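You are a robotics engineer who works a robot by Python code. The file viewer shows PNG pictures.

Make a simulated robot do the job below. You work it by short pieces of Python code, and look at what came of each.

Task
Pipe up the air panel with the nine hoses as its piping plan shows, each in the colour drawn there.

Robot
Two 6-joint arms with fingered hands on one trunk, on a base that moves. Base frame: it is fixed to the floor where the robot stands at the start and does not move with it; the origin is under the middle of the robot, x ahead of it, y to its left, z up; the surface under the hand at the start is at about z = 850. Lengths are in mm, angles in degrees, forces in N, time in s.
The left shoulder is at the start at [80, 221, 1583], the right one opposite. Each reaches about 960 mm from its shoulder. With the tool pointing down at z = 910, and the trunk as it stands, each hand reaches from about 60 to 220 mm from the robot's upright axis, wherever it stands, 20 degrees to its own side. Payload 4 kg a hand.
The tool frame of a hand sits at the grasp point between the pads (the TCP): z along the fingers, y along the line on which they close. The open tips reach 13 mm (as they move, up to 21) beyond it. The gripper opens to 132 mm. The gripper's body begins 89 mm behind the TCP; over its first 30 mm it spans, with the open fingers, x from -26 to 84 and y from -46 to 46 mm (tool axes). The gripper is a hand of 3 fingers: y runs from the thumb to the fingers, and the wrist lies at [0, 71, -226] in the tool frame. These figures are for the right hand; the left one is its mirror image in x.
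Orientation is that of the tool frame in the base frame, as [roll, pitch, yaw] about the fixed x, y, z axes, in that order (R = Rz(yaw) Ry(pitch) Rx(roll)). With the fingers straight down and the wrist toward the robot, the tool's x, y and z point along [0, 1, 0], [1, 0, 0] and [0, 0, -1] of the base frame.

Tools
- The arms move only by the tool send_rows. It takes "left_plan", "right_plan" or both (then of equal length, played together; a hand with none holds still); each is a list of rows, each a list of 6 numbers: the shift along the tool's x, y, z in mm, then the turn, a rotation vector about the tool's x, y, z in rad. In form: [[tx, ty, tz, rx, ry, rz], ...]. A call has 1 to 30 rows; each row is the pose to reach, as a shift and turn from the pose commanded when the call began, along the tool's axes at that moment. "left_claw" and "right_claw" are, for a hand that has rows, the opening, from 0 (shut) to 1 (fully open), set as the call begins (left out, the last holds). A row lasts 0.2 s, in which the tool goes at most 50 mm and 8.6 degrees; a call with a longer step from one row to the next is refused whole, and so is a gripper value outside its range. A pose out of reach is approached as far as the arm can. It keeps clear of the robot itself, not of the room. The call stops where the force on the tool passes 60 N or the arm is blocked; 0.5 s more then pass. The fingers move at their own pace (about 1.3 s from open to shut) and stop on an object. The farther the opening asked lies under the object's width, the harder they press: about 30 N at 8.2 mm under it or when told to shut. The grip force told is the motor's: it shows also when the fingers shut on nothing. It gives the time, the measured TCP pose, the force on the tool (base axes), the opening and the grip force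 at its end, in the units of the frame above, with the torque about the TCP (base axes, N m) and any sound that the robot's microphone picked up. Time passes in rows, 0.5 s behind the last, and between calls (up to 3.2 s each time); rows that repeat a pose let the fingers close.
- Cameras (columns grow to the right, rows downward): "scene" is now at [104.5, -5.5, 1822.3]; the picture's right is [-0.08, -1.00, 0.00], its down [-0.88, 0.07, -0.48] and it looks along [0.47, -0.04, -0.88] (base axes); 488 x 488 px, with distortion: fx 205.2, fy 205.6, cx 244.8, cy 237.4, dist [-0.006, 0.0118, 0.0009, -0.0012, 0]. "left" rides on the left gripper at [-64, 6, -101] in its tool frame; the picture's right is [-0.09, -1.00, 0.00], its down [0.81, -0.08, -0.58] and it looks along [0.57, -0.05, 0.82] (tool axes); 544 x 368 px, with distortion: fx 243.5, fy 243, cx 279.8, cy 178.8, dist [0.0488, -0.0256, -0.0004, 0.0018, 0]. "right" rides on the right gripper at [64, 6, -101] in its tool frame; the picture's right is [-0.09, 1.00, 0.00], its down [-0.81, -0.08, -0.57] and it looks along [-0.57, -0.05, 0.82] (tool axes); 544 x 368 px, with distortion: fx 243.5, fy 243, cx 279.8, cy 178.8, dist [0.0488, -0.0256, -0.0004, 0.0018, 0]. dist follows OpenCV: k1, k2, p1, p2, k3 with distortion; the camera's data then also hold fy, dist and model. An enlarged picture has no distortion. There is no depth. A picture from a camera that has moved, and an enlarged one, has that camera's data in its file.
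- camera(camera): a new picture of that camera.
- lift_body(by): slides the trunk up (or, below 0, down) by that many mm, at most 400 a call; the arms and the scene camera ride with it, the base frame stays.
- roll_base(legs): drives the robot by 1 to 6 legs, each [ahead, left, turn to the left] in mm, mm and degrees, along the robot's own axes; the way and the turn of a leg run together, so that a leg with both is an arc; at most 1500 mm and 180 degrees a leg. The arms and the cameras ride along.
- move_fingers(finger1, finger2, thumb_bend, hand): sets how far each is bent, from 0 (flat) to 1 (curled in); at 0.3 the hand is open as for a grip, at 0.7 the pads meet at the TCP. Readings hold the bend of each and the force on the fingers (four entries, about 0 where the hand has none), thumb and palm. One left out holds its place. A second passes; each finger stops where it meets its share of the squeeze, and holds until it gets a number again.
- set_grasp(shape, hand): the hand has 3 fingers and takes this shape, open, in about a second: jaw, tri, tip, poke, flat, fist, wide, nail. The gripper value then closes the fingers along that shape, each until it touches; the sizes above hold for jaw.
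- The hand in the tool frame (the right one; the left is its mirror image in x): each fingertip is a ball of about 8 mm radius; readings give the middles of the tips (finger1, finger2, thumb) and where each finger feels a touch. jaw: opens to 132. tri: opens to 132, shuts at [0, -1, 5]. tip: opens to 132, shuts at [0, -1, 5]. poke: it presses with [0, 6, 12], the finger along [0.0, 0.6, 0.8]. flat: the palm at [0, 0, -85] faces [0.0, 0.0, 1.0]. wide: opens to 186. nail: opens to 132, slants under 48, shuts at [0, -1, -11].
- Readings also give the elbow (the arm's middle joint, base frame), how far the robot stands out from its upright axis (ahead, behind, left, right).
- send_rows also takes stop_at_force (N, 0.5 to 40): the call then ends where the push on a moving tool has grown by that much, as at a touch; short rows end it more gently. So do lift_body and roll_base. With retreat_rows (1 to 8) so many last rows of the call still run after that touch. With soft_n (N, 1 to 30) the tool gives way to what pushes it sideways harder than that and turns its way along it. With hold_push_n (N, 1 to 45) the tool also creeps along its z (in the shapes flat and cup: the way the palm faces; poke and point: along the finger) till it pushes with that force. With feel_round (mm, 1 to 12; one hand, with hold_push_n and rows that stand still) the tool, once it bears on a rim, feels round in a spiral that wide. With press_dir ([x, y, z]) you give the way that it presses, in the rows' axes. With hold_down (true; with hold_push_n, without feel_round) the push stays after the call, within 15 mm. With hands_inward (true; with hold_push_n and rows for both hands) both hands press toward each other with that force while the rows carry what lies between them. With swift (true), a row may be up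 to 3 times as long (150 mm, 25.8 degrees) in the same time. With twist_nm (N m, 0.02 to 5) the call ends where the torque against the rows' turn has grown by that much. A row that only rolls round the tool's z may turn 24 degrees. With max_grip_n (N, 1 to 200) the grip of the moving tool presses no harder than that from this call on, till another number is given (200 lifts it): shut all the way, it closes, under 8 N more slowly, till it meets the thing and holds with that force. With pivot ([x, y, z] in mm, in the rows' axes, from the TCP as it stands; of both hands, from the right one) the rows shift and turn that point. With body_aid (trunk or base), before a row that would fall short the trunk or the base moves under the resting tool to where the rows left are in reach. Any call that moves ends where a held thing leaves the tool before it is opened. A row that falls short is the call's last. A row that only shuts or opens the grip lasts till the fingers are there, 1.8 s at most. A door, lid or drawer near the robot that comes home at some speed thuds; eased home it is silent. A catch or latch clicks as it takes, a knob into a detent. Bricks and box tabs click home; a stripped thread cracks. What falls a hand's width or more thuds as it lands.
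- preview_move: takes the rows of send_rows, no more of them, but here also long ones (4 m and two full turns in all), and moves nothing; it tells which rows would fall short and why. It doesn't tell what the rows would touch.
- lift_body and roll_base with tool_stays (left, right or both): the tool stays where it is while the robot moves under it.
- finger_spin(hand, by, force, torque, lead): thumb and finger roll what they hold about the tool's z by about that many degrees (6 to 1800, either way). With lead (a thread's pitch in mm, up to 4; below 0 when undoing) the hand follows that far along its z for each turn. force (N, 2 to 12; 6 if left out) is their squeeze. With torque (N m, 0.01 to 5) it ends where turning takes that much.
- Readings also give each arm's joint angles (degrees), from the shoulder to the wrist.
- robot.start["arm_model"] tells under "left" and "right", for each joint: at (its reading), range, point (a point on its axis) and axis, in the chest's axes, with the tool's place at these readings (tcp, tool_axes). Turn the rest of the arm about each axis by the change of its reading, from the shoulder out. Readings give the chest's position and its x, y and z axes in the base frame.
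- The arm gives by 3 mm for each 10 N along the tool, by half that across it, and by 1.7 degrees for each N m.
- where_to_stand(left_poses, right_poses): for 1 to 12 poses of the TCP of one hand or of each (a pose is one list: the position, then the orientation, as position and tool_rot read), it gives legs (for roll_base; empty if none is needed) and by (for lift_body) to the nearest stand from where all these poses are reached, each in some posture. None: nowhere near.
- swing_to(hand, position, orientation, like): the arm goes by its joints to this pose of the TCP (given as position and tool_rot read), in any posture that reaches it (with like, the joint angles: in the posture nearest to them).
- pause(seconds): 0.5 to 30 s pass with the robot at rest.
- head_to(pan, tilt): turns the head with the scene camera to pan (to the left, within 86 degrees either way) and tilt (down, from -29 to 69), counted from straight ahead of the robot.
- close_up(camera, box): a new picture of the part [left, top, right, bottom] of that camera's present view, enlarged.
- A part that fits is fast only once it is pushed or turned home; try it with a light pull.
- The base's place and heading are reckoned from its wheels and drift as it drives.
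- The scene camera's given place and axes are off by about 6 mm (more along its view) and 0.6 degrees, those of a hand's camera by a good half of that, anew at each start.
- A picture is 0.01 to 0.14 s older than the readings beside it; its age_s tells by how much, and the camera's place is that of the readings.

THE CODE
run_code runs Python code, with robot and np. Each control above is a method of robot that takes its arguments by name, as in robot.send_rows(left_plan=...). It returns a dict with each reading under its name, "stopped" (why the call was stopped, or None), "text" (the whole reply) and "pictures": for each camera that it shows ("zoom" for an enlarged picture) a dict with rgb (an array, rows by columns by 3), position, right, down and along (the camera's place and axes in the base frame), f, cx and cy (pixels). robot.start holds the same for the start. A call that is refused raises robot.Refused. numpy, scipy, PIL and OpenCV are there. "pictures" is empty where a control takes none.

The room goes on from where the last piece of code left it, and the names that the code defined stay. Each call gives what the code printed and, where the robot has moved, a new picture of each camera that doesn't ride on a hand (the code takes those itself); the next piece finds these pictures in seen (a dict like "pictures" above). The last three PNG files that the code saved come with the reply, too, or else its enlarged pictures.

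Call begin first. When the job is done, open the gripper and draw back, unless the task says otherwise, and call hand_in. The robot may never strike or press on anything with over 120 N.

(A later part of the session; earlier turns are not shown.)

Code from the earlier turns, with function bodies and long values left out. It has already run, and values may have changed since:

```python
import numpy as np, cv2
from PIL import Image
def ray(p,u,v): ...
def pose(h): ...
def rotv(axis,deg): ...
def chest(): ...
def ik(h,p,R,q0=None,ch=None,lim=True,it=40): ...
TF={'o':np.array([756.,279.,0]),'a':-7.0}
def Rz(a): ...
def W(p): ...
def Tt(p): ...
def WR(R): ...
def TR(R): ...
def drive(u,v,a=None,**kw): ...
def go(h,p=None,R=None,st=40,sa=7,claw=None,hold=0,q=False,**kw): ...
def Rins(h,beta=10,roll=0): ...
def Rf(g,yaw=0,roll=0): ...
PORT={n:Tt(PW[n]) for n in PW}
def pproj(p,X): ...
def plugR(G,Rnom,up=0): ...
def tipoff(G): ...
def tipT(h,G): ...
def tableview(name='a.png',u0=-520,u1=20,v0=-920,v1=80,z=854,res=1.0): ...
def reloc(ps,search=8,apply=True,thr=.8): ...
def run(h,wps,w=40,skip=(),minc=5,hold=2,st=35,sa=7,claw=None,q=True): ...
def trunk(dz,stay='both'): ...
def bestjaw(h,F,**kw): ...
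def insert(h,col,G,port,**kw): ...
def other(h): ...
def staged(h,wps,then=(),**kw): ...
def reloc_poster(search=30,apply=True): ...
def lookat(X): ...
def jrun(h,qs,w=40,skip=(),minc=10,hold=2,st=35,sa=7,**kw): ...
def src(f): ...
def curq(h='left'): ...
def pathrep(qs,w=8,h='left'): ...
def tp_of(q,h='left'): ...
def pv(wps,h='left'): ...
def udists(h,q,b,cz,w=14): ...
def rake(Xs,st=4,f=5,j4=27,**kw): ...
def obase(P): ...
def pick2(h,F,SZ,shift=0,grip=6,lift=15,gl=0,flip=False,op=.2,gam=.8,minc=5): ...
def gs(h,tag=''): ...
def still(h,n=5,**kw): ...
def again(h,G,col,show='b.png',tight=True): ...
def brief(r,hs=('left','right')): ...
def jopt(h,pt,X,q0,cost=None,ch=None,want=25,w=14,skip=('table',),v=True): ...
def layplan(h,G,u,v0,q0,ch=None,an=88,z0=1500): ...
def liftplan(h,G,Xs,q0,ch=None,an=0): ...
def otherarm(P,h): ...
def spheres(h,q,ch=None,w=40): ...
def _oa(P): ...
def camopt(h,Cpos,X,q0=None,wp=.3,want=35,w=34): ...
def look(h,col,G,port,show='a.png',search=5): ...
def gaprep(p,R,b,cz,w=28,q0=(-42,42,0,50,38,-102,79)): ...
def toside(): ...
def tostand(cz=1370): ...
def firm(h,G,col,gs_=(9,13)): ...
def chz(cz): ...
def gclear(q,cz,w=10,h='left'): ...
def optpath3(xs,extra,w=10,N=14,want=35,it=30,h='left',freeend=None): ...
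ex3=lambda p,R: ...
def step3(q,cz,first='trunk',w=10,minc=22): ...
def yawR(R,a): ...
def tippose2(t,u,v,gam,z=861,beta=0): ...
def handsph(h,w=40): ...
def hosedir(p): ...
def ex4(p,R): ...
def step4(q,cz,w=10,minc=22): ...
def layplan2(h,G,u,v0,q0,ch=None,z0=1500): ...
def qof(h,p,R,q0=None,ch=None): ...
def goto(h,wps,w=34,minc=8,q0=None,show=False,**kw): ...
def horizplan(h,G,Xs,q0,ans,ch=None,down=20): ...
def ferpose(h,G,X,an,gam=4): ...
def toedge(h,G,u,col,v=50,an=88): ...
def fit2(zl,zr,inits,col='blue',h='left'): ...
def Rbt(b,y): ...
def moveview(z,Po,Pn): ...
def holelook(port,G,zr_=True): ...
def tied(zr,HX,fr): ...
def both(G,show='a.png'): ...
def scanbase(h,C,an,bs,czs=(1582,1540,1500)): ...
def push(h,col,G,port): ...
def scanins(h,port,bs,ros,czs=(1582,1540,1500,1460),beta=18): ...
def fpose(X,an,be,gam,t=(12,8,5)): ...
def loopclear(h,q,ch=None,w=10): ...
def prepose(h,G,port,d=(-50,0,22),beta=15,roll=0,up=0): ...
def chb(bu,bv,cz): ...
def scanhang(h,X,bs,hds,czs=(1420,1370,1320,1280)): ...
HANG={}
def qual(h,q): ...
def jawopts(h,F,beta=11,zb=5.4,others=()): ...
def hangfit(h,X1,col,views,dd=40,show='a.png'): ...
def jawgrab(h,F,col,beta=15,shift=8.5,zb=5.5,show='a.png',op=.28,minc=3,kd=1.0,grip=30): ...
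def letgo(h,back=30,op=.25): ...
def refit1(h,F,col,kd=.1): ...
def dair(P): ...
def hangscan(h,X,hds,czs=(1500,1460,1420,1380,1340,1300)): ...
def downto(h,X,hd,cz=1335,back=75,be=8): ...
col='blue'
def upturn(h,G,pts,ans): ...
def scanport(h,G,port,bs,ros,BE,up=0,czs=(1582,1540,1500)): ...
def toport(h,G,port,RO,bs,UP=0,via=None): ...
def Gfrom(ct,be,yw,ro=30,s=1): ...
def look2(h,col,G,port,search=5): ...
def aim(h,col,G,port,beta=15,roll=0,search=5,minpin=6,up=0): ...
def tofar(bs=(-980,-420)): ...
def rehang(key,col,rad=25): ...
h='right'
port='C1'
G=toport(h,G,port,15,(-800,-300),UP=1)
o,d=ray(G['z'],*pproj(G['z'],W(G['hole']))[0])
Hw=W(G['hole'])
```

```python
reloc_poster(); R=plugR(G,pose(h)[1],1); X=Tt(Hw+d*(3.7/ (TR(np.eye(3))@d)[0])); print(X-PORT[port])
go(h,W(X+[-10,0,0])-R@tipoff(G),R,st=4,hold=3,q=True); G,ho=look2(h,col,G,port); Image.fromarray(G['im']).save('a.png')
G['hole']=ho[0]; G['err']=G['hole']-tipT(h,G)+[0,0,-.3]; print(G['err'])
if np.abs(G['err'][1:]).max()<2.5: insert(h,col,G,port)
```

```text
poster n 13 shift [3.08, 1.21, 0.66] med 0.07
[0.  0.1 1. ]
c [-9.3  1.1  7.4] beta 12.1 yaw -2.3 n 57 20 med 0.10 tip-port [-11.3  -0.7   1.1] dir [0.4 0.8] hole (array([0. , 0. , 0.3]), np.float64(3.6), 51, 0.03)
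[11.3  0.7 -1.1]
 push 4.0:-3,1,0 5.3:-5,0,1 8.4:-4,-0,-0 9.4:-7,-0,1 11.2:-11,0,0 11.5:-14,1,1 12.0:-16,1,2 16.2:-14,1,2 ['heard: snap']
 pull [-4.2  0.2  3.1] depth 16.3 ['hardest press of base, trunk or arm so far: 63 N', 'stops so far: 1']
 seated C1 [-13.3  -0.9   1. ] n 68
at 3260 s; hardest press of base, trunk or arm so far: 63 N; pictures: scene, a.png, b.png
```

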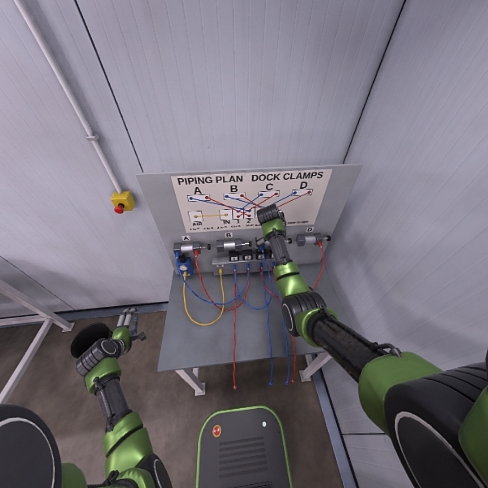

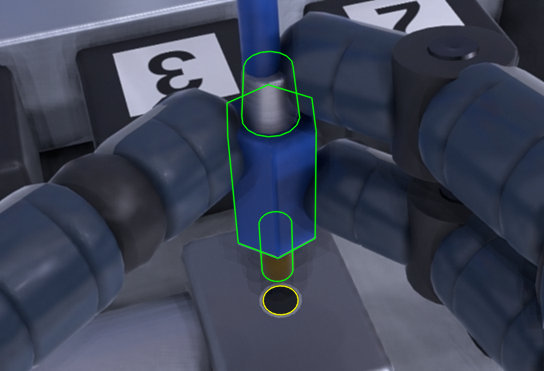

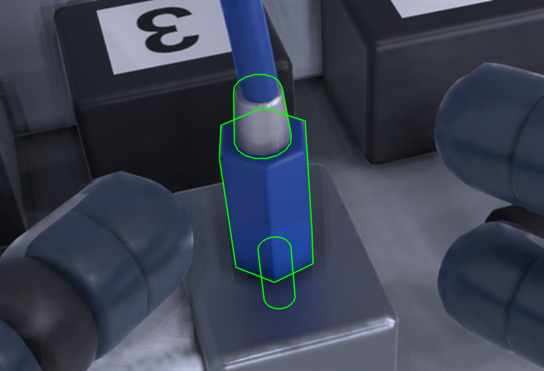

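```python
def toport(h,G,port,RO,bs,UP=0,via=None):
    drive(*bs,tool_stays='both'); lookat([0,-400,1100]); reloc_poster(); G=again(h,G,col,None); BE=np.degrees(np.arcsin(G['Rt'][2,0])); P=PORT[port]
    pp=prepose(h,G,port,roll=RO,beta=BE,up=UP); fin=prepose(h,G,port,(18,0,0),roll=RO,beta=BE,up=UP)
    staged(h,[via or (W([-220,P[1],P[2]+45]),Rins(h,28,RO)),pp],then=[fin],w=14,st=22,hold=3)
    still(h,3,**{h+'_claw':0},max_grip_n=27); gs(h); G=again(h,G,col,None)
    return aim(h,col,G,port,roll=RO,beta=BE,up=UP)
def tofar(bs=(-980,-420)): drive(*bs,tool_stays=other(h)); lookat([0,-400,1100]); reloc_poster()
def back(h,port,s=None):
    P=PORT[port]; s=1 if h=='left' else -1
    staged(h,[(W([-200,P[1],1175]),Rins(h,35,-s*10)),(W([-330,P[1]+s*40,1170]),Rf(55,-s*30)@rotv([0,0,1],s*25))]); trunk(1582-chest()[0][2])
back(h,port); tofar((-980,-410)); tableview('c.png',u0=-620,v1=130); key='U3'; rehang('U3','blue'); rehang('U4','blue')
hangscan('right',HANG[key],(50,40,30,20,10),czs=(1380,1340,1300)); print(Tt(pose(h)[0]))
```

```text
staged [1581. 1581.] [17, 12]
base [-981.9 -406.5   -0.8] None [709.0, 290.0, 559.0, 298.0]
poster n 14 shift [2.76, 0.29, 0.04] med 0.06
U3 [-532. -459.  677.] -> [-536. -459.  677.]
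U4 [-535. -534.  681.] -> [-539. -533.  681.]
50 [4, 16, 14] [  17.   -8.    0.   71.   73. -101.  -23.]
40 [13, 25, 25] [ 14. -15.   0.  76.  79. -90. -21.]
30 [18, 28, 29] [  7. -21.   0.  81.  87. -76. -21.]
20 [20, 30, 34] [ -5. -25.   0.  83. 100. -57. -24.]
10 [21, 31, 27] [-23. -26.   0.  84. 126. -35. -38.]
[-514.2 -610.4 1171.2]
at 3270 s; hardest press of base, trunk or arm so far: 63 N; pictures: scene, c.png
```

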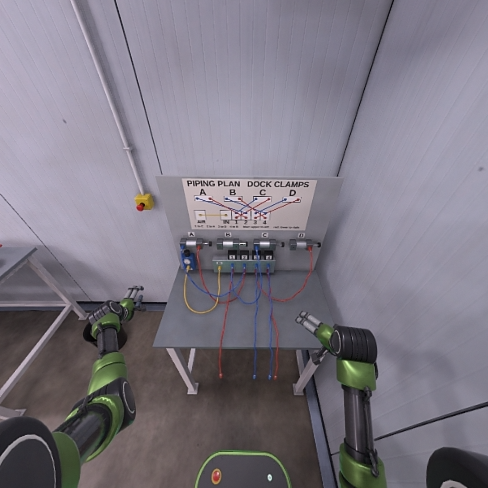

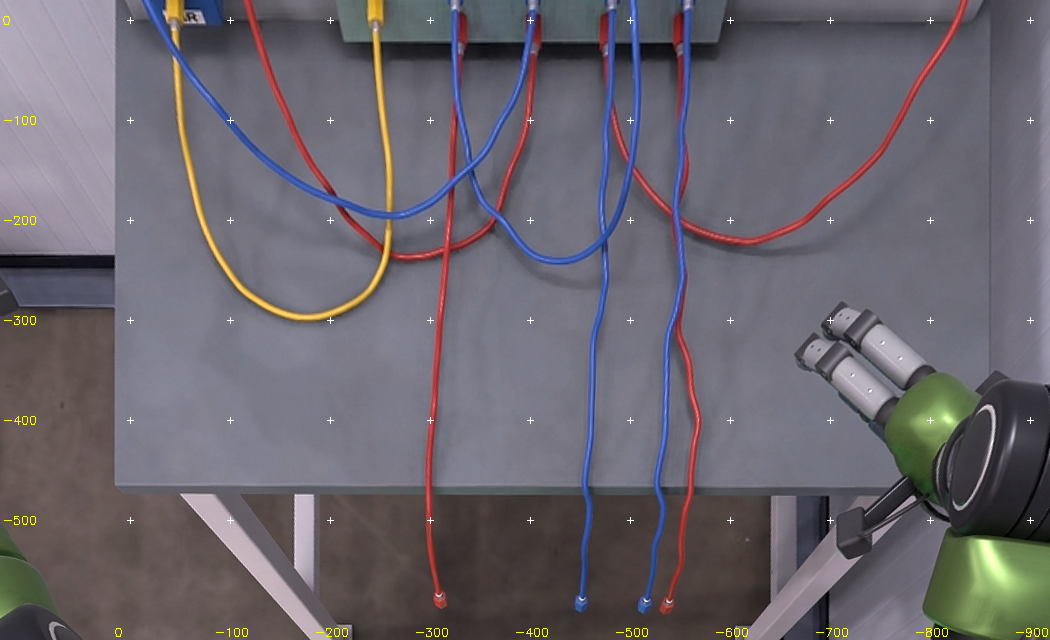

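```python
downto(h,HANG[key],35)
F=hangfit(h,W(HANG[key]),col,[(36,6,-8),(12,12,0)],dd=52); JO=jawopts(h,F,others=['U4','L4'])
```

```text
q* [ 19. -15.   0.  66.  82. -90. -34.] 0.0 25
jrun right 19 (125, 'table', 'finger')
right T [-592.4 -502.3  931.6] F [ 0.3 -0.7 -0.4] w 31.8 g 0.1 q [ 19 -15   0  65  82 -90 -34]
[-592.3 -503.6  685.6]
free plug [-528.  -458.2  676.1] an 30.3 pitch 89.0 n 207 62 med 0.05 tri [0.18, 0.18] offs [array([-0.6,  0.5, -1.1])]
hd -60 z [ 0.5 -0.8 -0.2] [None, None, None, None, None, -106] [[9.0, 46.0, 64.0], [7.0, 57.0, 91.0]]
hd 60 z [ 0.5  0.9 -0.2] [None, None, None, None, 14, 11] [[-16.0, 27.0, -63.0], [-27.0, 44.0, -84.0]]
hd 0 z [ 1.   0.  -0.2] [None, None, -5, -2, 1, 6] [[-5.0, 74.0, -5.0], [-11.0, 102.0, -0.0]]
at 3283 s; hardest press of base, trunk or arm so far: 63 N; pictures: scene, a.png
```

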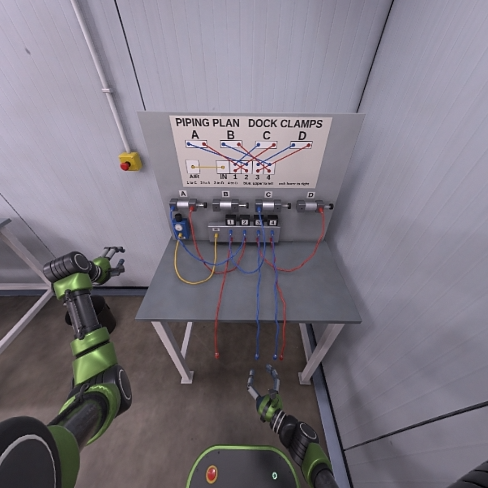

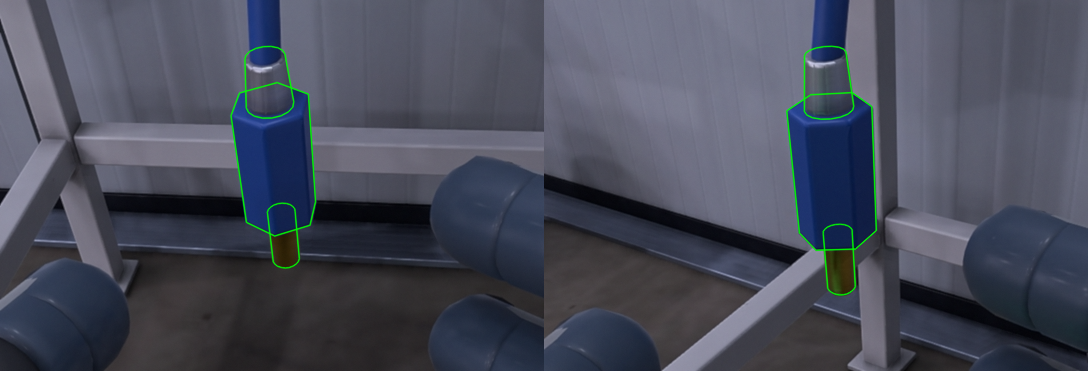

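```python
_,gp,gR=[o for o in JO if abs(o[0])<20][0]
for bu,bv in((-980,-360),(-980,-330),(-980,-300)):
    for cz in(1335,1300):
        row=[]
        for bk in(0,25,55):
            q,e=ik(h,gp-gR[:,2]*bk,gR,q0=curq(h),ch=chb(bu,bv,cz),lim=False); row.append((round(qual(h,q)),np.round(q).tolist()))
        print(bu,bv,cz,row)
    q,e=ik(h,*pose(h),q0=curq(h),ch=chb(bu,bv,1335),lim=False); print('  now',np.round(q),round(qual(h,q)))
```

```text
-980 -360 1335 [(23, [-19.0, -19.0, 0.0, 70.0, 141.0, -37.0, -53.0]), (18, [-22.0, -22.0, 0.0, 73.0, 146.0, -36.0, -57.0]), (8, [-28.0, -26.0, 0.0, 76.0, 156.0, -34.0, -64.0])]
-980 -360 1300 [(24, [-19.0, -23.0, 0.0, 80.0, 135.0, -32.0, -46.0]), (23, [-22.0, -26.0, 0.0, 83.0, 141.0, -31.0, -51.0]), (13, [-28.0, -30.0, 0.0, 86.0, 151.0, -29.0, -59.0])]
  now [  2. -25.   0.  76. 106. -58. -32.] 23
-980 -330 1335 [(33, [-8.0, -20.0, 0.0, 70.0, 128.0, -43.0, -45.0]), (34, [-10.0, -23.0, 0.0, 74.0, 130.0, -43.0, -46.0]), (31, [-12.0, -27.0, 0.0, 77.0, 133.0, -42.0, -49.0])]
-980 -330 1300 [(32, [-8.0, -23.0, 0.0, 81.0, 122.0, -40.0, -37.0]), (31, [-10.0, -27.0, 0.0, 84.0, 124.0, -39.0, -39.0]), (30, [-12.0, -31.0, 0.0, 86.0, 128.0, -38.0, -42.0])]
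  now [ 16. -24.   0.  76.  96. -68. -30.] 7
-980 -300 1335 [(33, [3.0, -20.0, 0.0, 71.0, 116.0, -51.0, -38.0]), (24, [4.0, -23.0, 0.0, 74.0, 116.0, -52.0, -39.0]), (11, [6.0, -27.0, 0.0, 77.0, 115.0, -53.0, -39.0])]
-980 -300 1300 [(24, [3.0, -24.0, 0.0, 81.0, 111.0, -48.0, -31.0]), (14, [4.0, -27.0, 0.0, 84.0, 111.0, -49.0, -31.0]), (5, [6.0, -31.0, 0.0, 87.0, 111.0, -51.0, -32.0])]
  now [ 28. -23.   0.  75.  88. -78. -29.] 5
at 3283 s; hardest press of base, trunk or arm so far: 63 N; pictures: none, as the robot has not moved
```

```python
FT=(Tt(F['c']),TR(F['R'])); drive(-980,-342,tool_stays='both'); lookat([0,-400,1100]); reloc_poster()
F['c']=W(FT[0]); F['R']=WR(FT[1])
F=hangfit(h,F['c'],col,[(18,6,-8),(-2,12,0)],dd=48); JO=jawopts(h,F,others=['U4','L4'])
gp,gR=bestjaw(h,F,beta=11,zb=4.4); print(TR(gR)[:,2])
```

```text
base [-981.  -341.4   -0.8] None [704.0, 290.0, 489.0, 304.0]
poster n 14 shift [1.67, -2.75, 0.03] med 0.29
free plug [-531.1 -458.   676.6] an 51.4 pitch 89.6 n 201 58 med 0.07 tri [0.2, 0.2] offs [array([ 0.6,  2.1, -1. ])]
hd -4 z [ 1.  -0.1 -0.2] [None, None, 8, 13, 18, 22] [[-4.0, 75.0, 3.0], [-10.0, 103.0, 10.0]]
hd -64 z [ 0.4 -0.9 -0.2] [None, None, None, None, -103, -106] [[8.0, 40.0, 69.0], [7.0, 49.0, 96.0]]
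hd 56 z [ 0.5  0.8 -0.2] [None, None, None, None, 9, 5] [[-16.0, 35.0, -59.0], [-27.0, 53.0, -79.0]]
[ 1.  -0.1 -0.2]
at 3289 s; hardest press of base, trunk or arm so far: 63 N; pictures: scene, a.png
```

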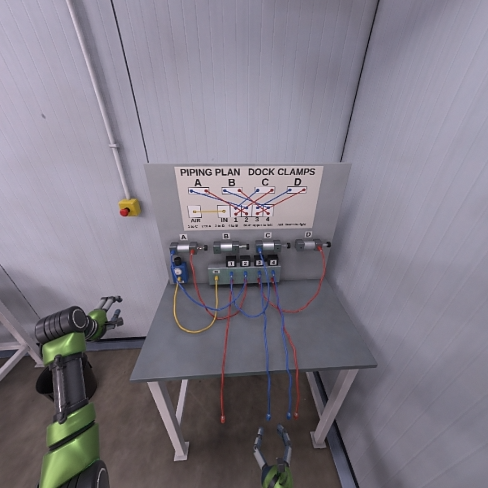

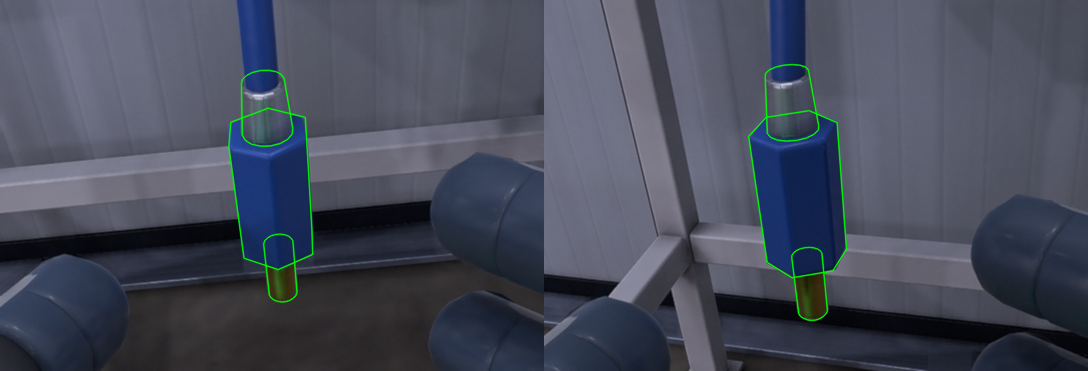

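```python
run(h,[(gp-gR[:,2]*35,gR)],st=20,w=55,claw=.25,hold=2)
G=jawgrab(h,F,col,zb=4.3,beta=11,op=.25,kd=.7,grip=25); gs(h)
```

```text
refit d [-0.5  0.2  0.7] depth -1.3 rot [-4.2  1.   0.8] n 86 med 0.06
w 8.2 g 25.1 [[12.5, 12.8, 4.4], [-12.4, 14.0, 5.0], [0.7, -9.5, 3.5]] [9.7, 13.2, 0.0, 0.1, 24.8, 0.0]
inhand c [-9.2  2.   6.2] beta 12.5 yaw -6.5 roll 34 n 57 19 med 0.10 sd [0.8 0.4 0.6 1.5 0.5 0.5]
 w 8.2 g 25.1 ff [9.7, 13.2] 24.8 tips [[12.5, 12.8, 4.4], [-12.4, 14.0, 5.0], [0.7, -9.5, 3.5]] touch [[10.5, 7.9, 3.6], [-10.6, 9.5, 4.5], [-1.3, -3.5, 4.4]] F [-0.2  0.1  0. ]
at 3297 s; hardest press of base, trunk or arm so far: 63 N; pictures: scene, a.png
```

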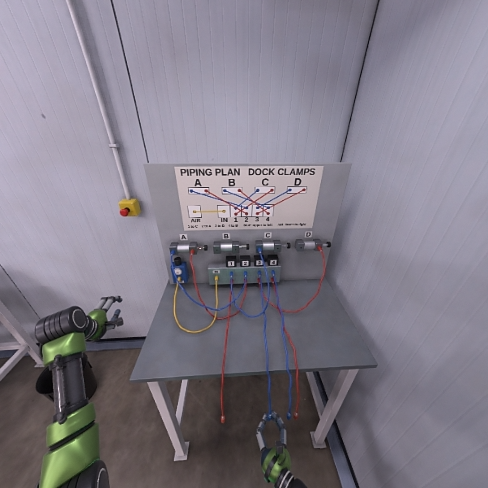

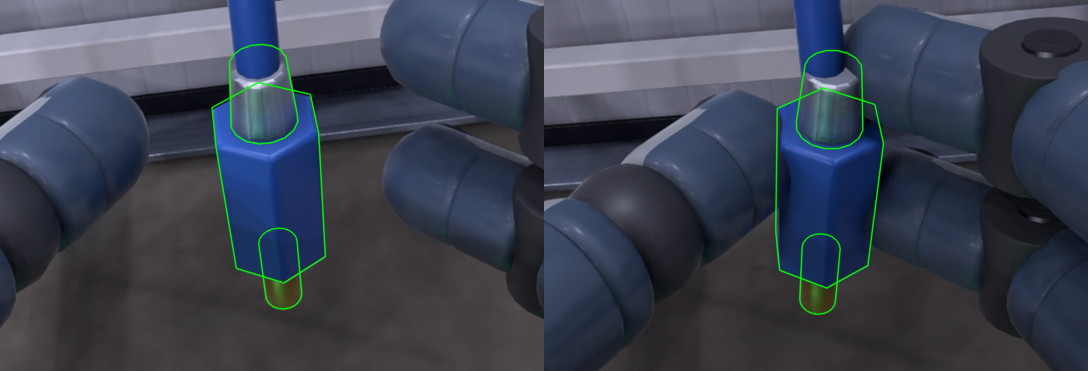

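```python
def upturn(h,G,pts,ans,yaw=0,bk=40):
    still(h,2,**{h+'_claw':0},max_grip_n=14)
    tp,tR=pose(h); zf=tR[:,2]*[1,1,0]; run(h,[(tp-zf*bk+[0,0,25],Rz(yaw)@tR)],w=14,st=20)
    trunk(1582-chest()[0][2],stay=other(h)); print(Tt(pose(h)[0]),curq(h).round()); qs=[curq(h)]
    for X,an in zip(pts,ans): qs+=liftplan(h,G,[X],qs[-1],an=an)
    jrun(h,qs[1:],w=14,minc=40); gs(h); return again(h,G,col,'b.png')
G=upturn(h,G,[(-505,-520,1010),(-430,-610,1070),(-350,-680,1120)],(-100,-60,-10),yaw=12,bk=20); tableview(u0=-620,v1=130);
port='D1'; scanport(h,G,port,[(-800,-340),(-800,-400)],(0,12),13)
```

```text
[-555.4 -458.   954.2] [  5. -23.   0.  78. 103. -60. -30.]
q [  1. -26.   0. 104.  18. -40. -12.] pt [-505. -520. 1010.] z [0.98, 0.1, -0.19] x [-0.07, 0.98, 0.18] (93, 'body', 'elbow')
q [ 11. -18.   0. 106.   3. -45. -20.] pt [-430. -610. 1070.] z [0.99, 0.02, -0.12] x [-0.05, 0.98, -0.19] (156, 'body', 'elbow')
q [ 20.   8.   0. 101.  -2. -80. -64.] pt [-350. -680. 1120.] z [0.79, 0.29, -0.54] x [-0.57, 0.68, -0.47] (125, 'wallR', 'wrist')
jrun right 24 (93, 'body', 'elbow')
right T [-343.2 -690.3 1127.1] F [-0.1  0.6  0. ] w 7.0 g 13.7 q [ 20   8   0 102  -2 -80 -64]
 w 7.0 g 13.7 ff [5.1, 7.8] 14.1 tips [[12.9, 12.8, 5.2], [-12.1, 14.3, 6.3], [0.0, -10.0, 3.8]] touch [[10.8, 8.0, 2.9], [-10.9, 9.1, 4.8], [-1.2, -3.8, 4.3]] F [-0.5  0.2 -0.4]
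inhand c [-9.1  2.   6.9] beta 13.3 yaw -6.0 roll 32 n 60 med 0.10
-800 -340 0 (23, 1582, [3.0, 37.0, 0.0, 60.0, -38.0, -79.0, -94.0], [(46, 'panel', 'tip'), (84, 'mani', 'tip')])
-800 -340 12 (21, 1582, [8.0, 39.0, 0.0, 59.0, -25.0, -79.0, -98.0], [(46, 'panel', 'tip'), (87, 'mani', 'tip')])
-800 -400 0 (19, 1582, [-2.0, 37.0, 0.0, 60.0, -39.0, -82.0, -90.0], [(47, 'panel', 'tip'), (84, 'mani', 'tip')])
-800 -400 12 (18, 1582, [2.0, 37.0, 0.0, 61.0, -26.0, -82.0, -93.0], [(46, 'panel', 'tip'), (87, 'mani', 'tip')])
at 3312 s; hardest press of base, trunk or arm so far: 63 N; pictures: scene, b.png, a.png
```

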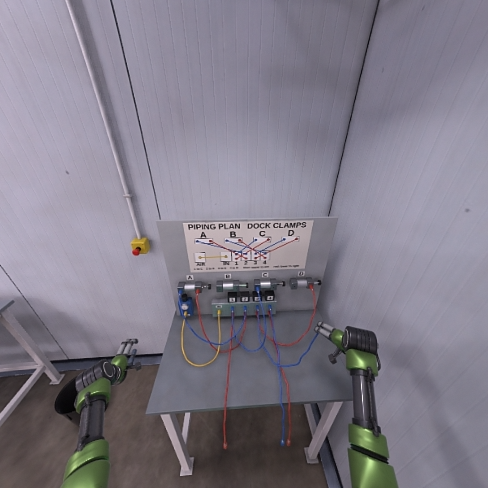

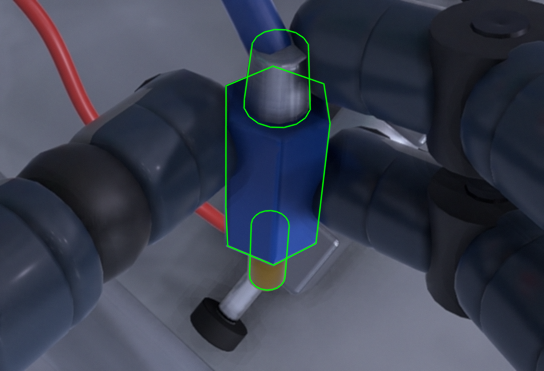

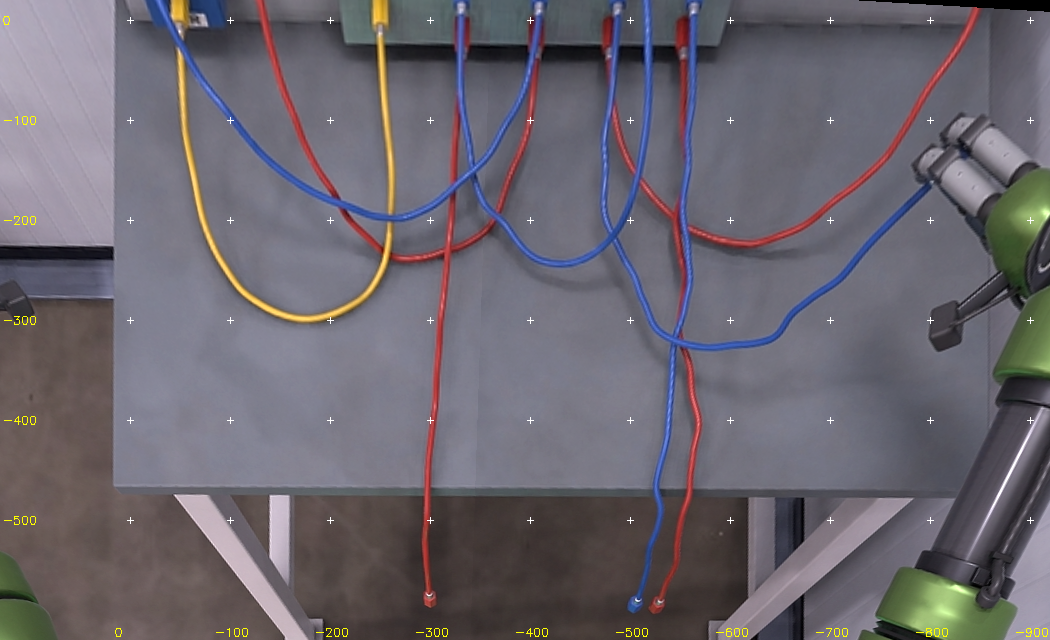

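```python
G=toport(h,G,port,5,(-790,-370),UP=1)
```

```text
base [-789.9 -367.9   -1.2] None [511.0, 290.0, 521.0, 401.0]
poster n 14 shift [-6.04, 1.11, -0.23] med 0.06
inhand c [-8.8  2.1  6.3] beta 14.5 yaw -6.0 roll 29 n 62 med 0.09
staged [1581. 1581. 1581.] [17, 25, 26]
 w 7.3 g 26.8 ff [10.7, 14.0] 26.2 tips [[11.8, 12.7, 4.5], [-12.1, 14.3, 6.3], [0.5, -8.7, 3.4]] touch [[10.3, 8.3, 3.1], [-11.5, 9.2, 5.7], [-1.4, -3.8, 3.2]] F [ 0.2  0.2 -0.5]
inhand c [-9.   2.4  6.5] beta 16.0 yaw -5.8 roll 30 n 54 med 0.10
inhand c [-8.8  2.5  6.1] beta 17.1 yaw -6.0 roll 28 n 56 16 med 0.10 sd [0.8 0.4 0.5 1.8 0.4 0.4]
  tip-port [-14.2  -1.1  -0.3] dir [-0.1 -0. ] hole (array([ 0. , -0.9,  0.9]), np.float64(3.59), 60, 0.03)
c [-8.8  2.6  6.1] beta 17.2 yaw -6.0 n 56 16 med 0.11 tip-port [-9.   0.3  0.6] dir [-0.   0.8] hole (array([ 0. , -0.2, -0.1]), np.float64(3.61), 44, 0.02)
err [ 9.  -0.5 -0.8]
at 3331 s; hardest press of base, trunk or arm so far: 63 N; pictures: scene, a.png
```

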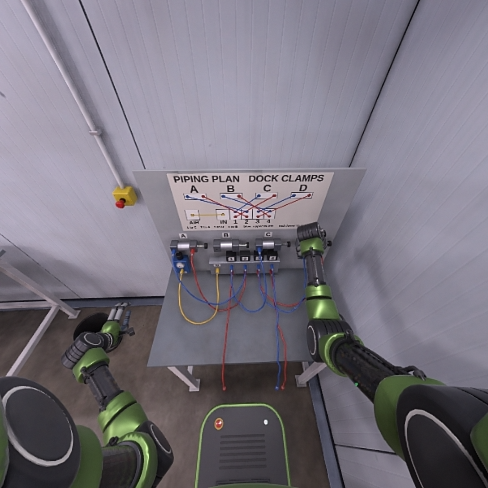

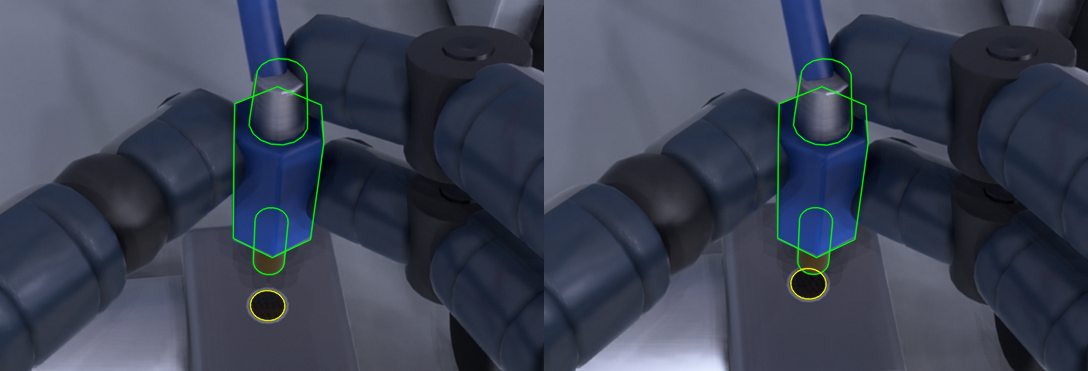

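```python
insert(h,col,G,port)
```

```text
push 3.2:-1,-1,0 5.7:-4,-0,-0 8.1:-4,0,0 9.2:-7,-0,0 9.6:-9,0,-0 11.0:-12,0,1 12.2:-15,-0,1 16.1:-14,-0,1 ['heard: snap']
 pull [-4.3  1.1  6.3] depth 13.7 ['hardest press of base, trunk or arm so far: 63 N', 'stops so far: 1']
 seated D1 [-13.1   0.7  -0.1] n 67
at 3348 s; hardest press of base, trunk or arm so far: 63 N; pictures: scene, b.png
```

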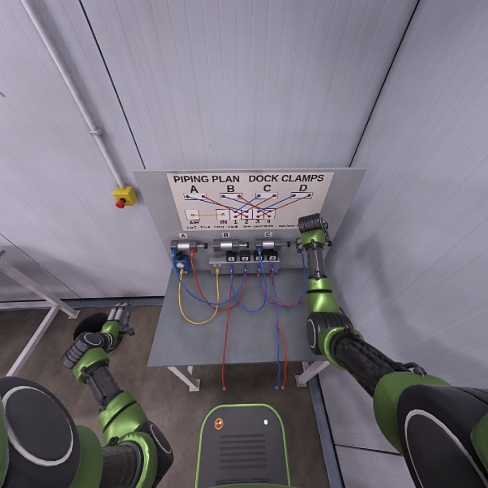

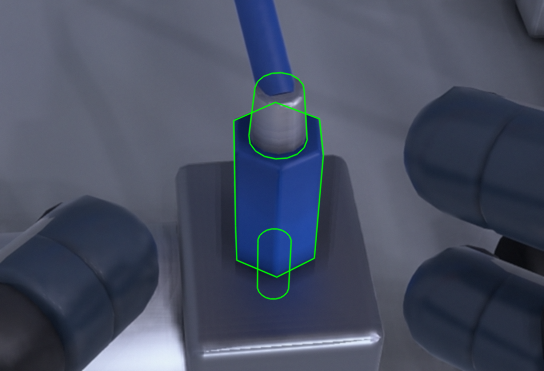

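```python
staged(h,[(W([-200,-670,1175]),Rins(h,35,10)),(W([-320,-730,1150]),Rf(60,15)@rotv([0,0,1],-25)),(W([-300,-780,1030]),Rf(70))]); trunk(1582-chest()[0][2])
drive(-980,-425,tool_stays='both'); lookat([0,-400,1100]); reloc_poster(); h='left'; key='U4'; col='blue'
tableview('c.png',u0=-620,v1=130); rehang('U4','blue',40); rehang('L4','red',40)
hangscan('left',HANG[key],(-80,-70,-60,-50,-40,-30,-20),czs=(1380,1340,1300,1270)); print(Tt(pose('right')[0]),curq('right').round())
```

```text
staged [1581. 1581. 1581.] [25, 18, 18]
base [-979.9 -423.8   -0.7] None [708.0, 290.0, 580.0, 400.0]
poster n 14 shift [1.62, -0.73, -0.03] med 0.06
U4 [-539. -533.  681.] -> [-539. -533.  681.]
L4 [-535. -561.  674.] -> [-539. -559.  674.]
-80 [-50, -50, 11, 8] [  -7.    7.    0.   60.   72. -107.  -19.]
-70 [-50, 9, 19, 18] [ -9.  -1.   0.  69.  77. -97. -15.]
-60 [-50, 17, 27, 30] [-12.  -7.   0.  77.  82. -85. -12.]
-50 [6, 22, 30, 36] [-18. -13.   0.  82.  88. -70. -12.]
-40 [12, 24, 33, 38] [-27. -17.   0.  85.  95. -53. -13.]
-30 [14, 26, 27, 25] [-38. -19.   0.  87. 109. -33. -20.]
-20 [-1, 3, 10, 8] [-51. -18.   0.  86. 146. -16. -51.]
[-303.5 -782.6 1030.6] [ 17.   8.   0.  82.  10. -61. -21.]
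at 3359 s; hardest press of base, trunk or arm so far: 63 N; pictures: scene, c.png
```

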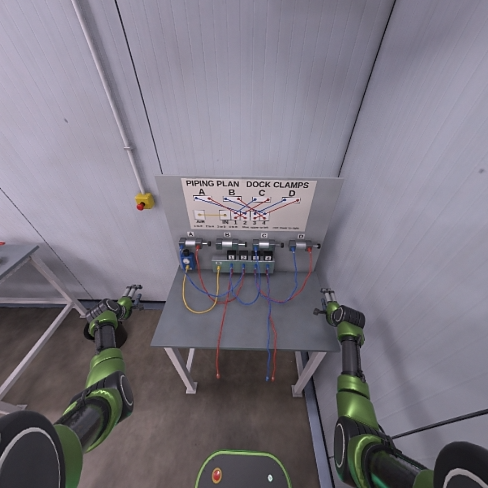

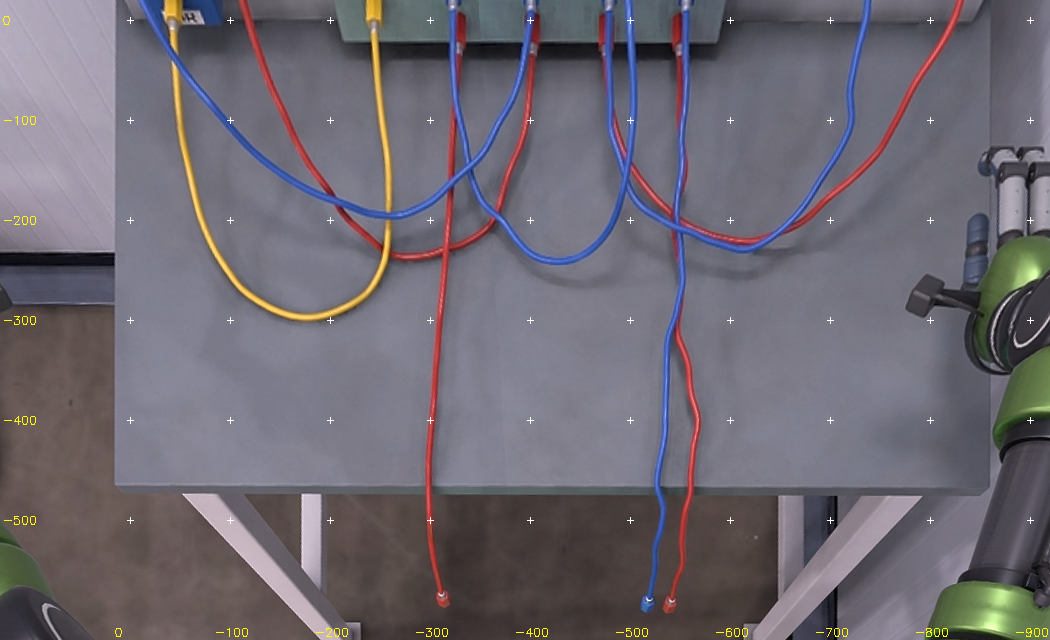

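```python
goto('left',[(W([-480,-150,1080]),Rf(62,-25)@rotv([0,0,1],-20))],w=30,minc=40)
downto(h,HANG[key],-55,cz=1315)
F=hangfit(h,W(HANG[key]),col,[(-62,6,-8),(-34,12,0)],dd=50); JO=jawopts(h,F,others=['L4','L1'])
```

```text
jrun left 11 (130, 'table', 'finger')
left T [-479.9 -149.9 1079.3] F [0.5 0.6 1. ] w 28.0 g 0.1 q [ 29 -11   0 114  27 -98 -35]
q* [ -9.  -8.   0.  66.  87. -83. -27.] 0.0 30
jrun left 14 (119, 'table', 'finger')
left T [-579.1 -474.1  957. ] F [ 0.2 -0.3  0.4] w 28.0 g 0.0 q [ -9  -8   0  66  87 -83 -27]
[-578.9 -473.7  691.1]
free plug [-531.9 -535.9  678.2] an -29.3 pitch 89.1 n 203 59 med 0.07 tri [0.9, 0.9] offs [array([0.2, 0.6, 1.5])]
hd 60 z [ 0.5  0.9 -0.2] [None, None, None, None, None, None] [[17.0, -6.0, -16.0], [-29.0, 118.0, 213.0]]
hd 0 z [ 1.   0.  -0.2] [None, None, None, -45, -54, -64] [[14.0, -24.0, 1.0], [10.0, 240.0, 9.0]]
hd -59 z [ 0.5 -0.8 -0.2] [None, None, None, None, 17, 27] [[9.0, -18.0, 24.0], [50.0, 121.0, -196.0]]
at 3375 s; hardest press of base, trunk or arm so far: 63 N; pictures: scene, a.png
```

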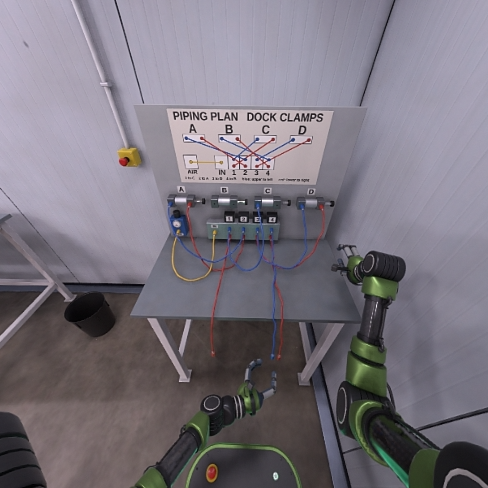

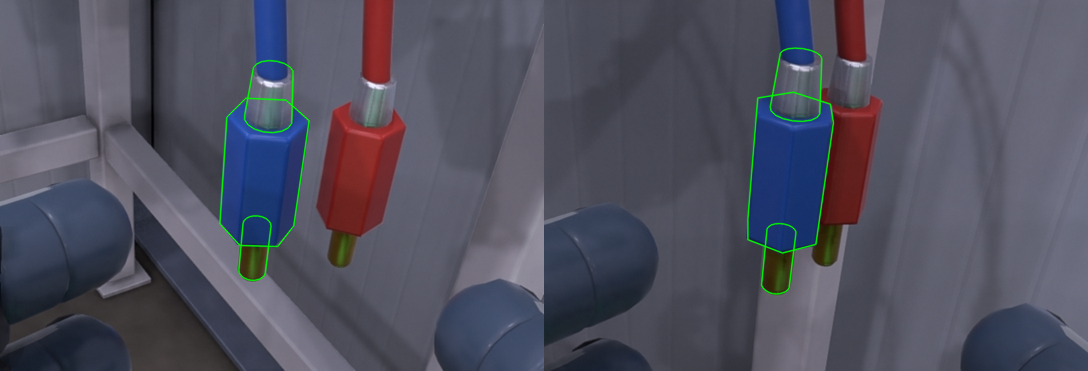

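```python
gp,gR=bestjaw(h,F,beta=11,zb=4.7); print(TR(gR)[:,2]); run(h,[(gp-gR[:,2]*45,gR)],st=20,w=55,claw=.22,hold=2)
G=jawgrab(h,F,col,zb=4.7,beta=11,op=.22,kd=.6,grip=25); gs(h)
```

```text
[ 0.5 -0.8 -0.2]
refit d [-1.2  1.3  1.1] depth -3.2 rot [ 0.6  0.3 -0.3] n 85 med 0.08
w 6.4 g 25.0 [[-12.4, 9.2, 5.2], [11.8, 11.4, 6.4], [0.8, -11.7, 3.2]] [9.8, 13.9, 0.0, 0.0, 25.9, 0.0]
inhand c [ 7.5 -0.7  3.6] beta 13.5 yaw -6.6 roll 32 n 68 18 med 0.07 sd [0.6 0.2 0.5 1.3 0.4 0.3]
 w 6.4 g 25.0 ff [9.8, 13.9] 25.9 tips [[-12.4, 9.2, 5.2], [11.8, 11.4, 6.4], [0.8, -11.7, 3.2]] touch [[-10.6, 4.7, 2.0], [11.0, 6.3, 4.8], [1.4, -5.8, 4.2]] F [0.  0.  0.1]
at 3382 s; hardest press of base, trunk or arm so far: 63 N; pictures: scene, a.png
```

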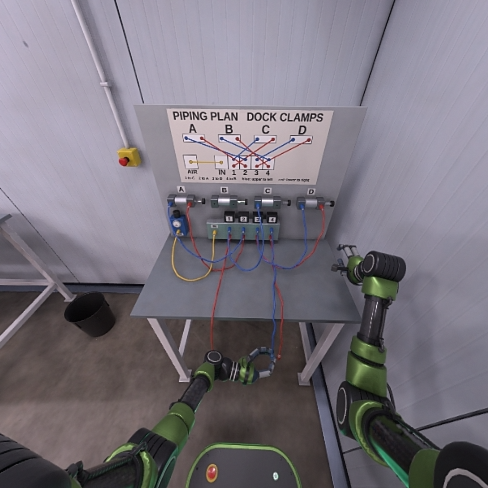

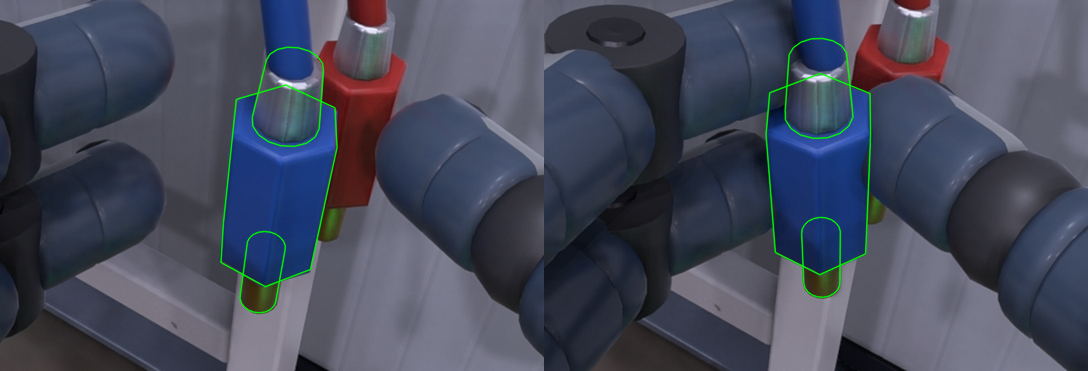

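```python
G=upturn(h,G,[(-500,-460,990),(-430,-360,1050),(-350,-290,1110)],(100,60,10),yaw=10,bk=35); tableview(u0=-620,v1=130);
port='B1'; scanport(h,G,port,[(-790,-425),(-800,-440)],(0,-12,-22),14)
```

```text
[-552.8 -500.2  981.3] [-16.  -9.   0.  73.  90. -72. -19.]
q [ -28.    5.    0.   92.   13. -107.   25.] pt [-500. -460.  990.] z [0.43, -0.17, -0.89] x [0.1, 0.98, -0.14] (171, 'apron', 'tip')
q [ -19.    2.    0.  103.   -8. -103.   -0.] pt [-430. -360. 1050.] z [0.67, -0.12, -0.73] x [0.31, 0.94, 0.13] (211, 'apron', 'finger')
q [ -2.  10.   0. 101.  -5. -95. -47.] pt [-350. -290. 1110.] z [0.63, -0.43, -0.64] x [0.71, 0.65, 0.27] (271, 'apron', 'finger')
jrun left 24 (114, 'table', 'tip')
left T [-338.2 -277.  1113. ] F [ 0.9 -0.1 -1.1] w 6.1 g 13.7 q [ -2  10   0 102  -5 -95 -47]
 w 6.1 g 13.7 ff [6.0, 8.3] 15.2 tips [[-12.1, 10.8, 5.1], [11.8, 11.4, 6.4], [0.7, -13.3, 4.0]] touch [[-10.3, 4.9, 3.5], [11.3, 6.5, 6.1], [0.5, -7.2, 4.3]] F [ 0.2 -0.1 -0.3]
inhand c [ 7.7 -0.9  4.2] beta 13.4 yaw -6.3 roll 31 n 70 med 0.08
-790 -425 0 (11, 1582, [-11.0, 37.0, 0.0, 61.0, -41.0, -89.0, -82.0], [(45, 'panel', 'tip'), (61, 'mani', 'tip')])
-790 -425 -12 (12, 1582, [-7.0, 35.0, 0.0, 65.0, -29.0, -88.0, -84.0], [(45, 'panel', 'tip'), (58, 'mani', 'tip')])
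-790 -425 -22 (13, 1582, [-3.0, 34.0, 0.0, 66.0, -18.0, -87.0, -86.0], [(45, 'panel', 'tip'), (56, 'mani', 'tip')])
-800 -440 0 (13, 1582, [-10.0, 38.0, 0.0, 58.0, -41.0, -87.0, -82.0], [(45, 'panel', 'tip'), (61, 'mani', 'tip')])
-800 -440 -12 (13, 1582, [-5.0, 37.0, 0.0, 62.0, -28.0, -86.0, -85.0], [(45, 'panel', 'tip'), (58, 'mani', 'tip')])
-800 -440 -22 (14, 1582, [-1.0, 36.0, 0.0, 63.0, -18.0, -85.0, -87.0], [(45, 'panel', 'tip'), (56, 'mani', 'tip')])
at 3395 s; hardest press of base, trunk or arm so far: 63 N; pictures: scene, b.png, a.png
```

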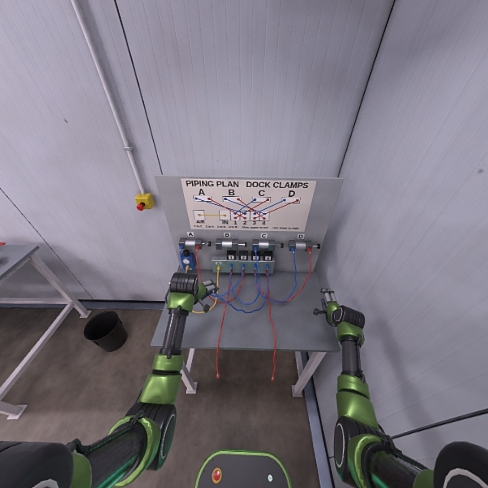

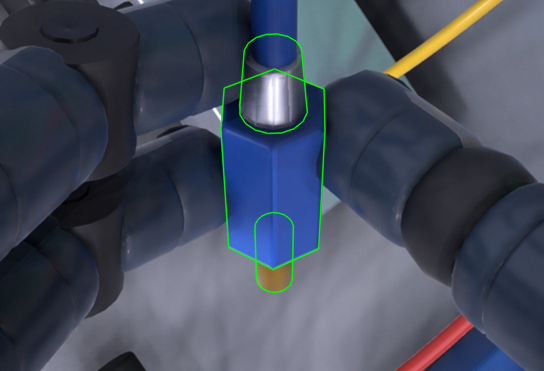

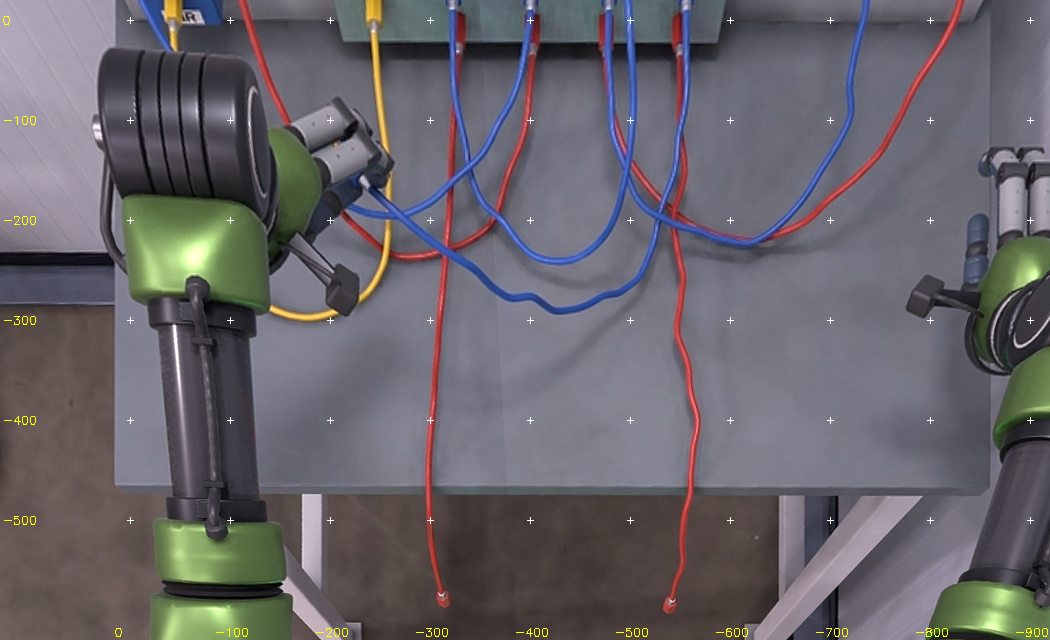

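```python
G=toport(h,G,port,-15,(-800,-430),UP=1)
```

```text
base [-801.8 -432.7   -1.2] None [527.0, 290.0, 295.0, 400.0]
poster n 14 shift [-3.7, -1.69, -0.18] med 0.05
inhand c [ 7.8 -0.9  4.4] beta 13.4 yaw -6.3 roll 31 n 70 med 0.08
staged [1582. 1582. 1582.] [14, 16, 19]
 w 6.1 g 26.4 ff [10.3, 13.9] 26.1 tips [[-11.8, 8.7, 5.1], [11.8, 11.4, 6.4], [0.8, -11.4, 2.3]] touch [[-9.7, 4.8, 2.6], [11.0, 5.8, 6.0], [0.8, -7.4, 2.6]] F [-0.2  0.  -0.2]
inhand c [ 8.  -0.7  4.3] beta 14.2 yaw -6.6 roll 32 n 63 med 0.11
inhand c [ 7.8 -0.5  3.9] beta 14.7 yaw -6.6 roll 31 n 64 17 med 0.11 sd [0.7 0.3 0.5 1.3 0.5 0.3]
  tip-port [-16.7  -1.    0.6] dir [0.  0.6] hole (array([ 0. , -0.7,  0.3]), np.float64(3.58), 60, 0.03)
c [ 7.8 -0.5  3.9] beta 14.5 yaw -6.5 n 63 17 med 0.12 tip-port [-8.7 -0.5  0.1] dir [-0.   1.3] hole (array([ 0. , -0.6,  0.2]), np.float64(3.59), 47, 0.02)
err [ 8.7 -0.1  0.1]
at 3407 s; hardest press of base, trunk or arm so far: 63 N; pictures: scene, a.png
```

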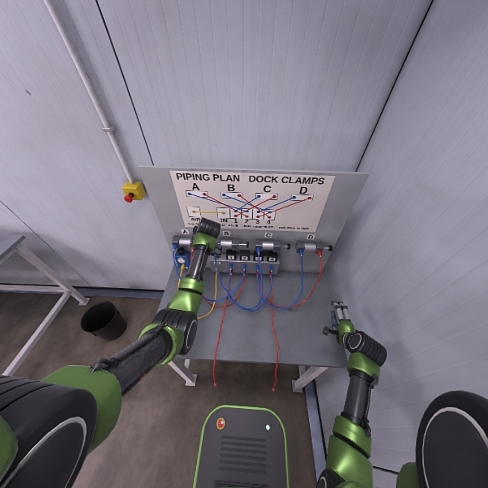

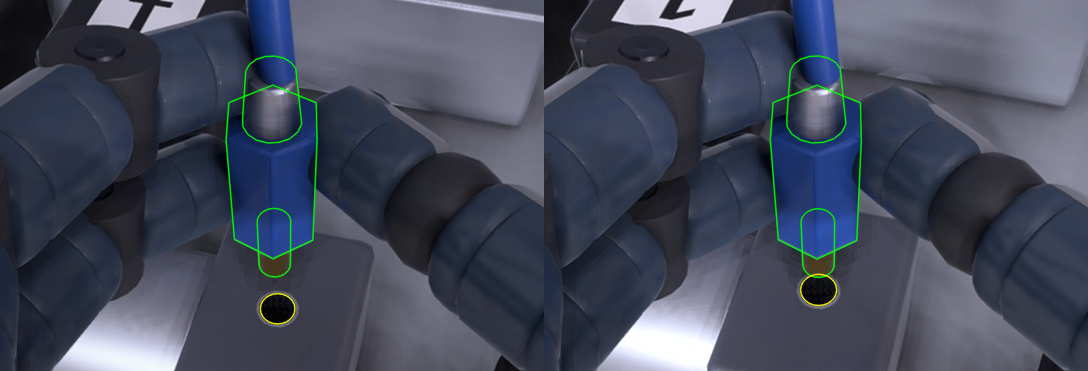

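```python
G['err']=G['err']+[0,0,.3]; insert(h,col,G,port)
```

```text
push 4.3:-3,-0,0 6.5:-5,-1,0 7.9:-4,-2,-0 10.1:-8,-2,-0 10.8:-10,-2,-0 10.8:-13,-1,0 15.4:-13,-1,0 ['heard: snap']
 pull [-3.2  1.2  5.4] depth 15.5 ['hardest press of base, trunk or arm so far: 63 N', 'stops so far: 1']
 seated B1 [-12.6   0.   -0.3] n 65
at 3424 s; hardest press of base, trunk or arm so far: 63 N; pictures: scene, b.png
```

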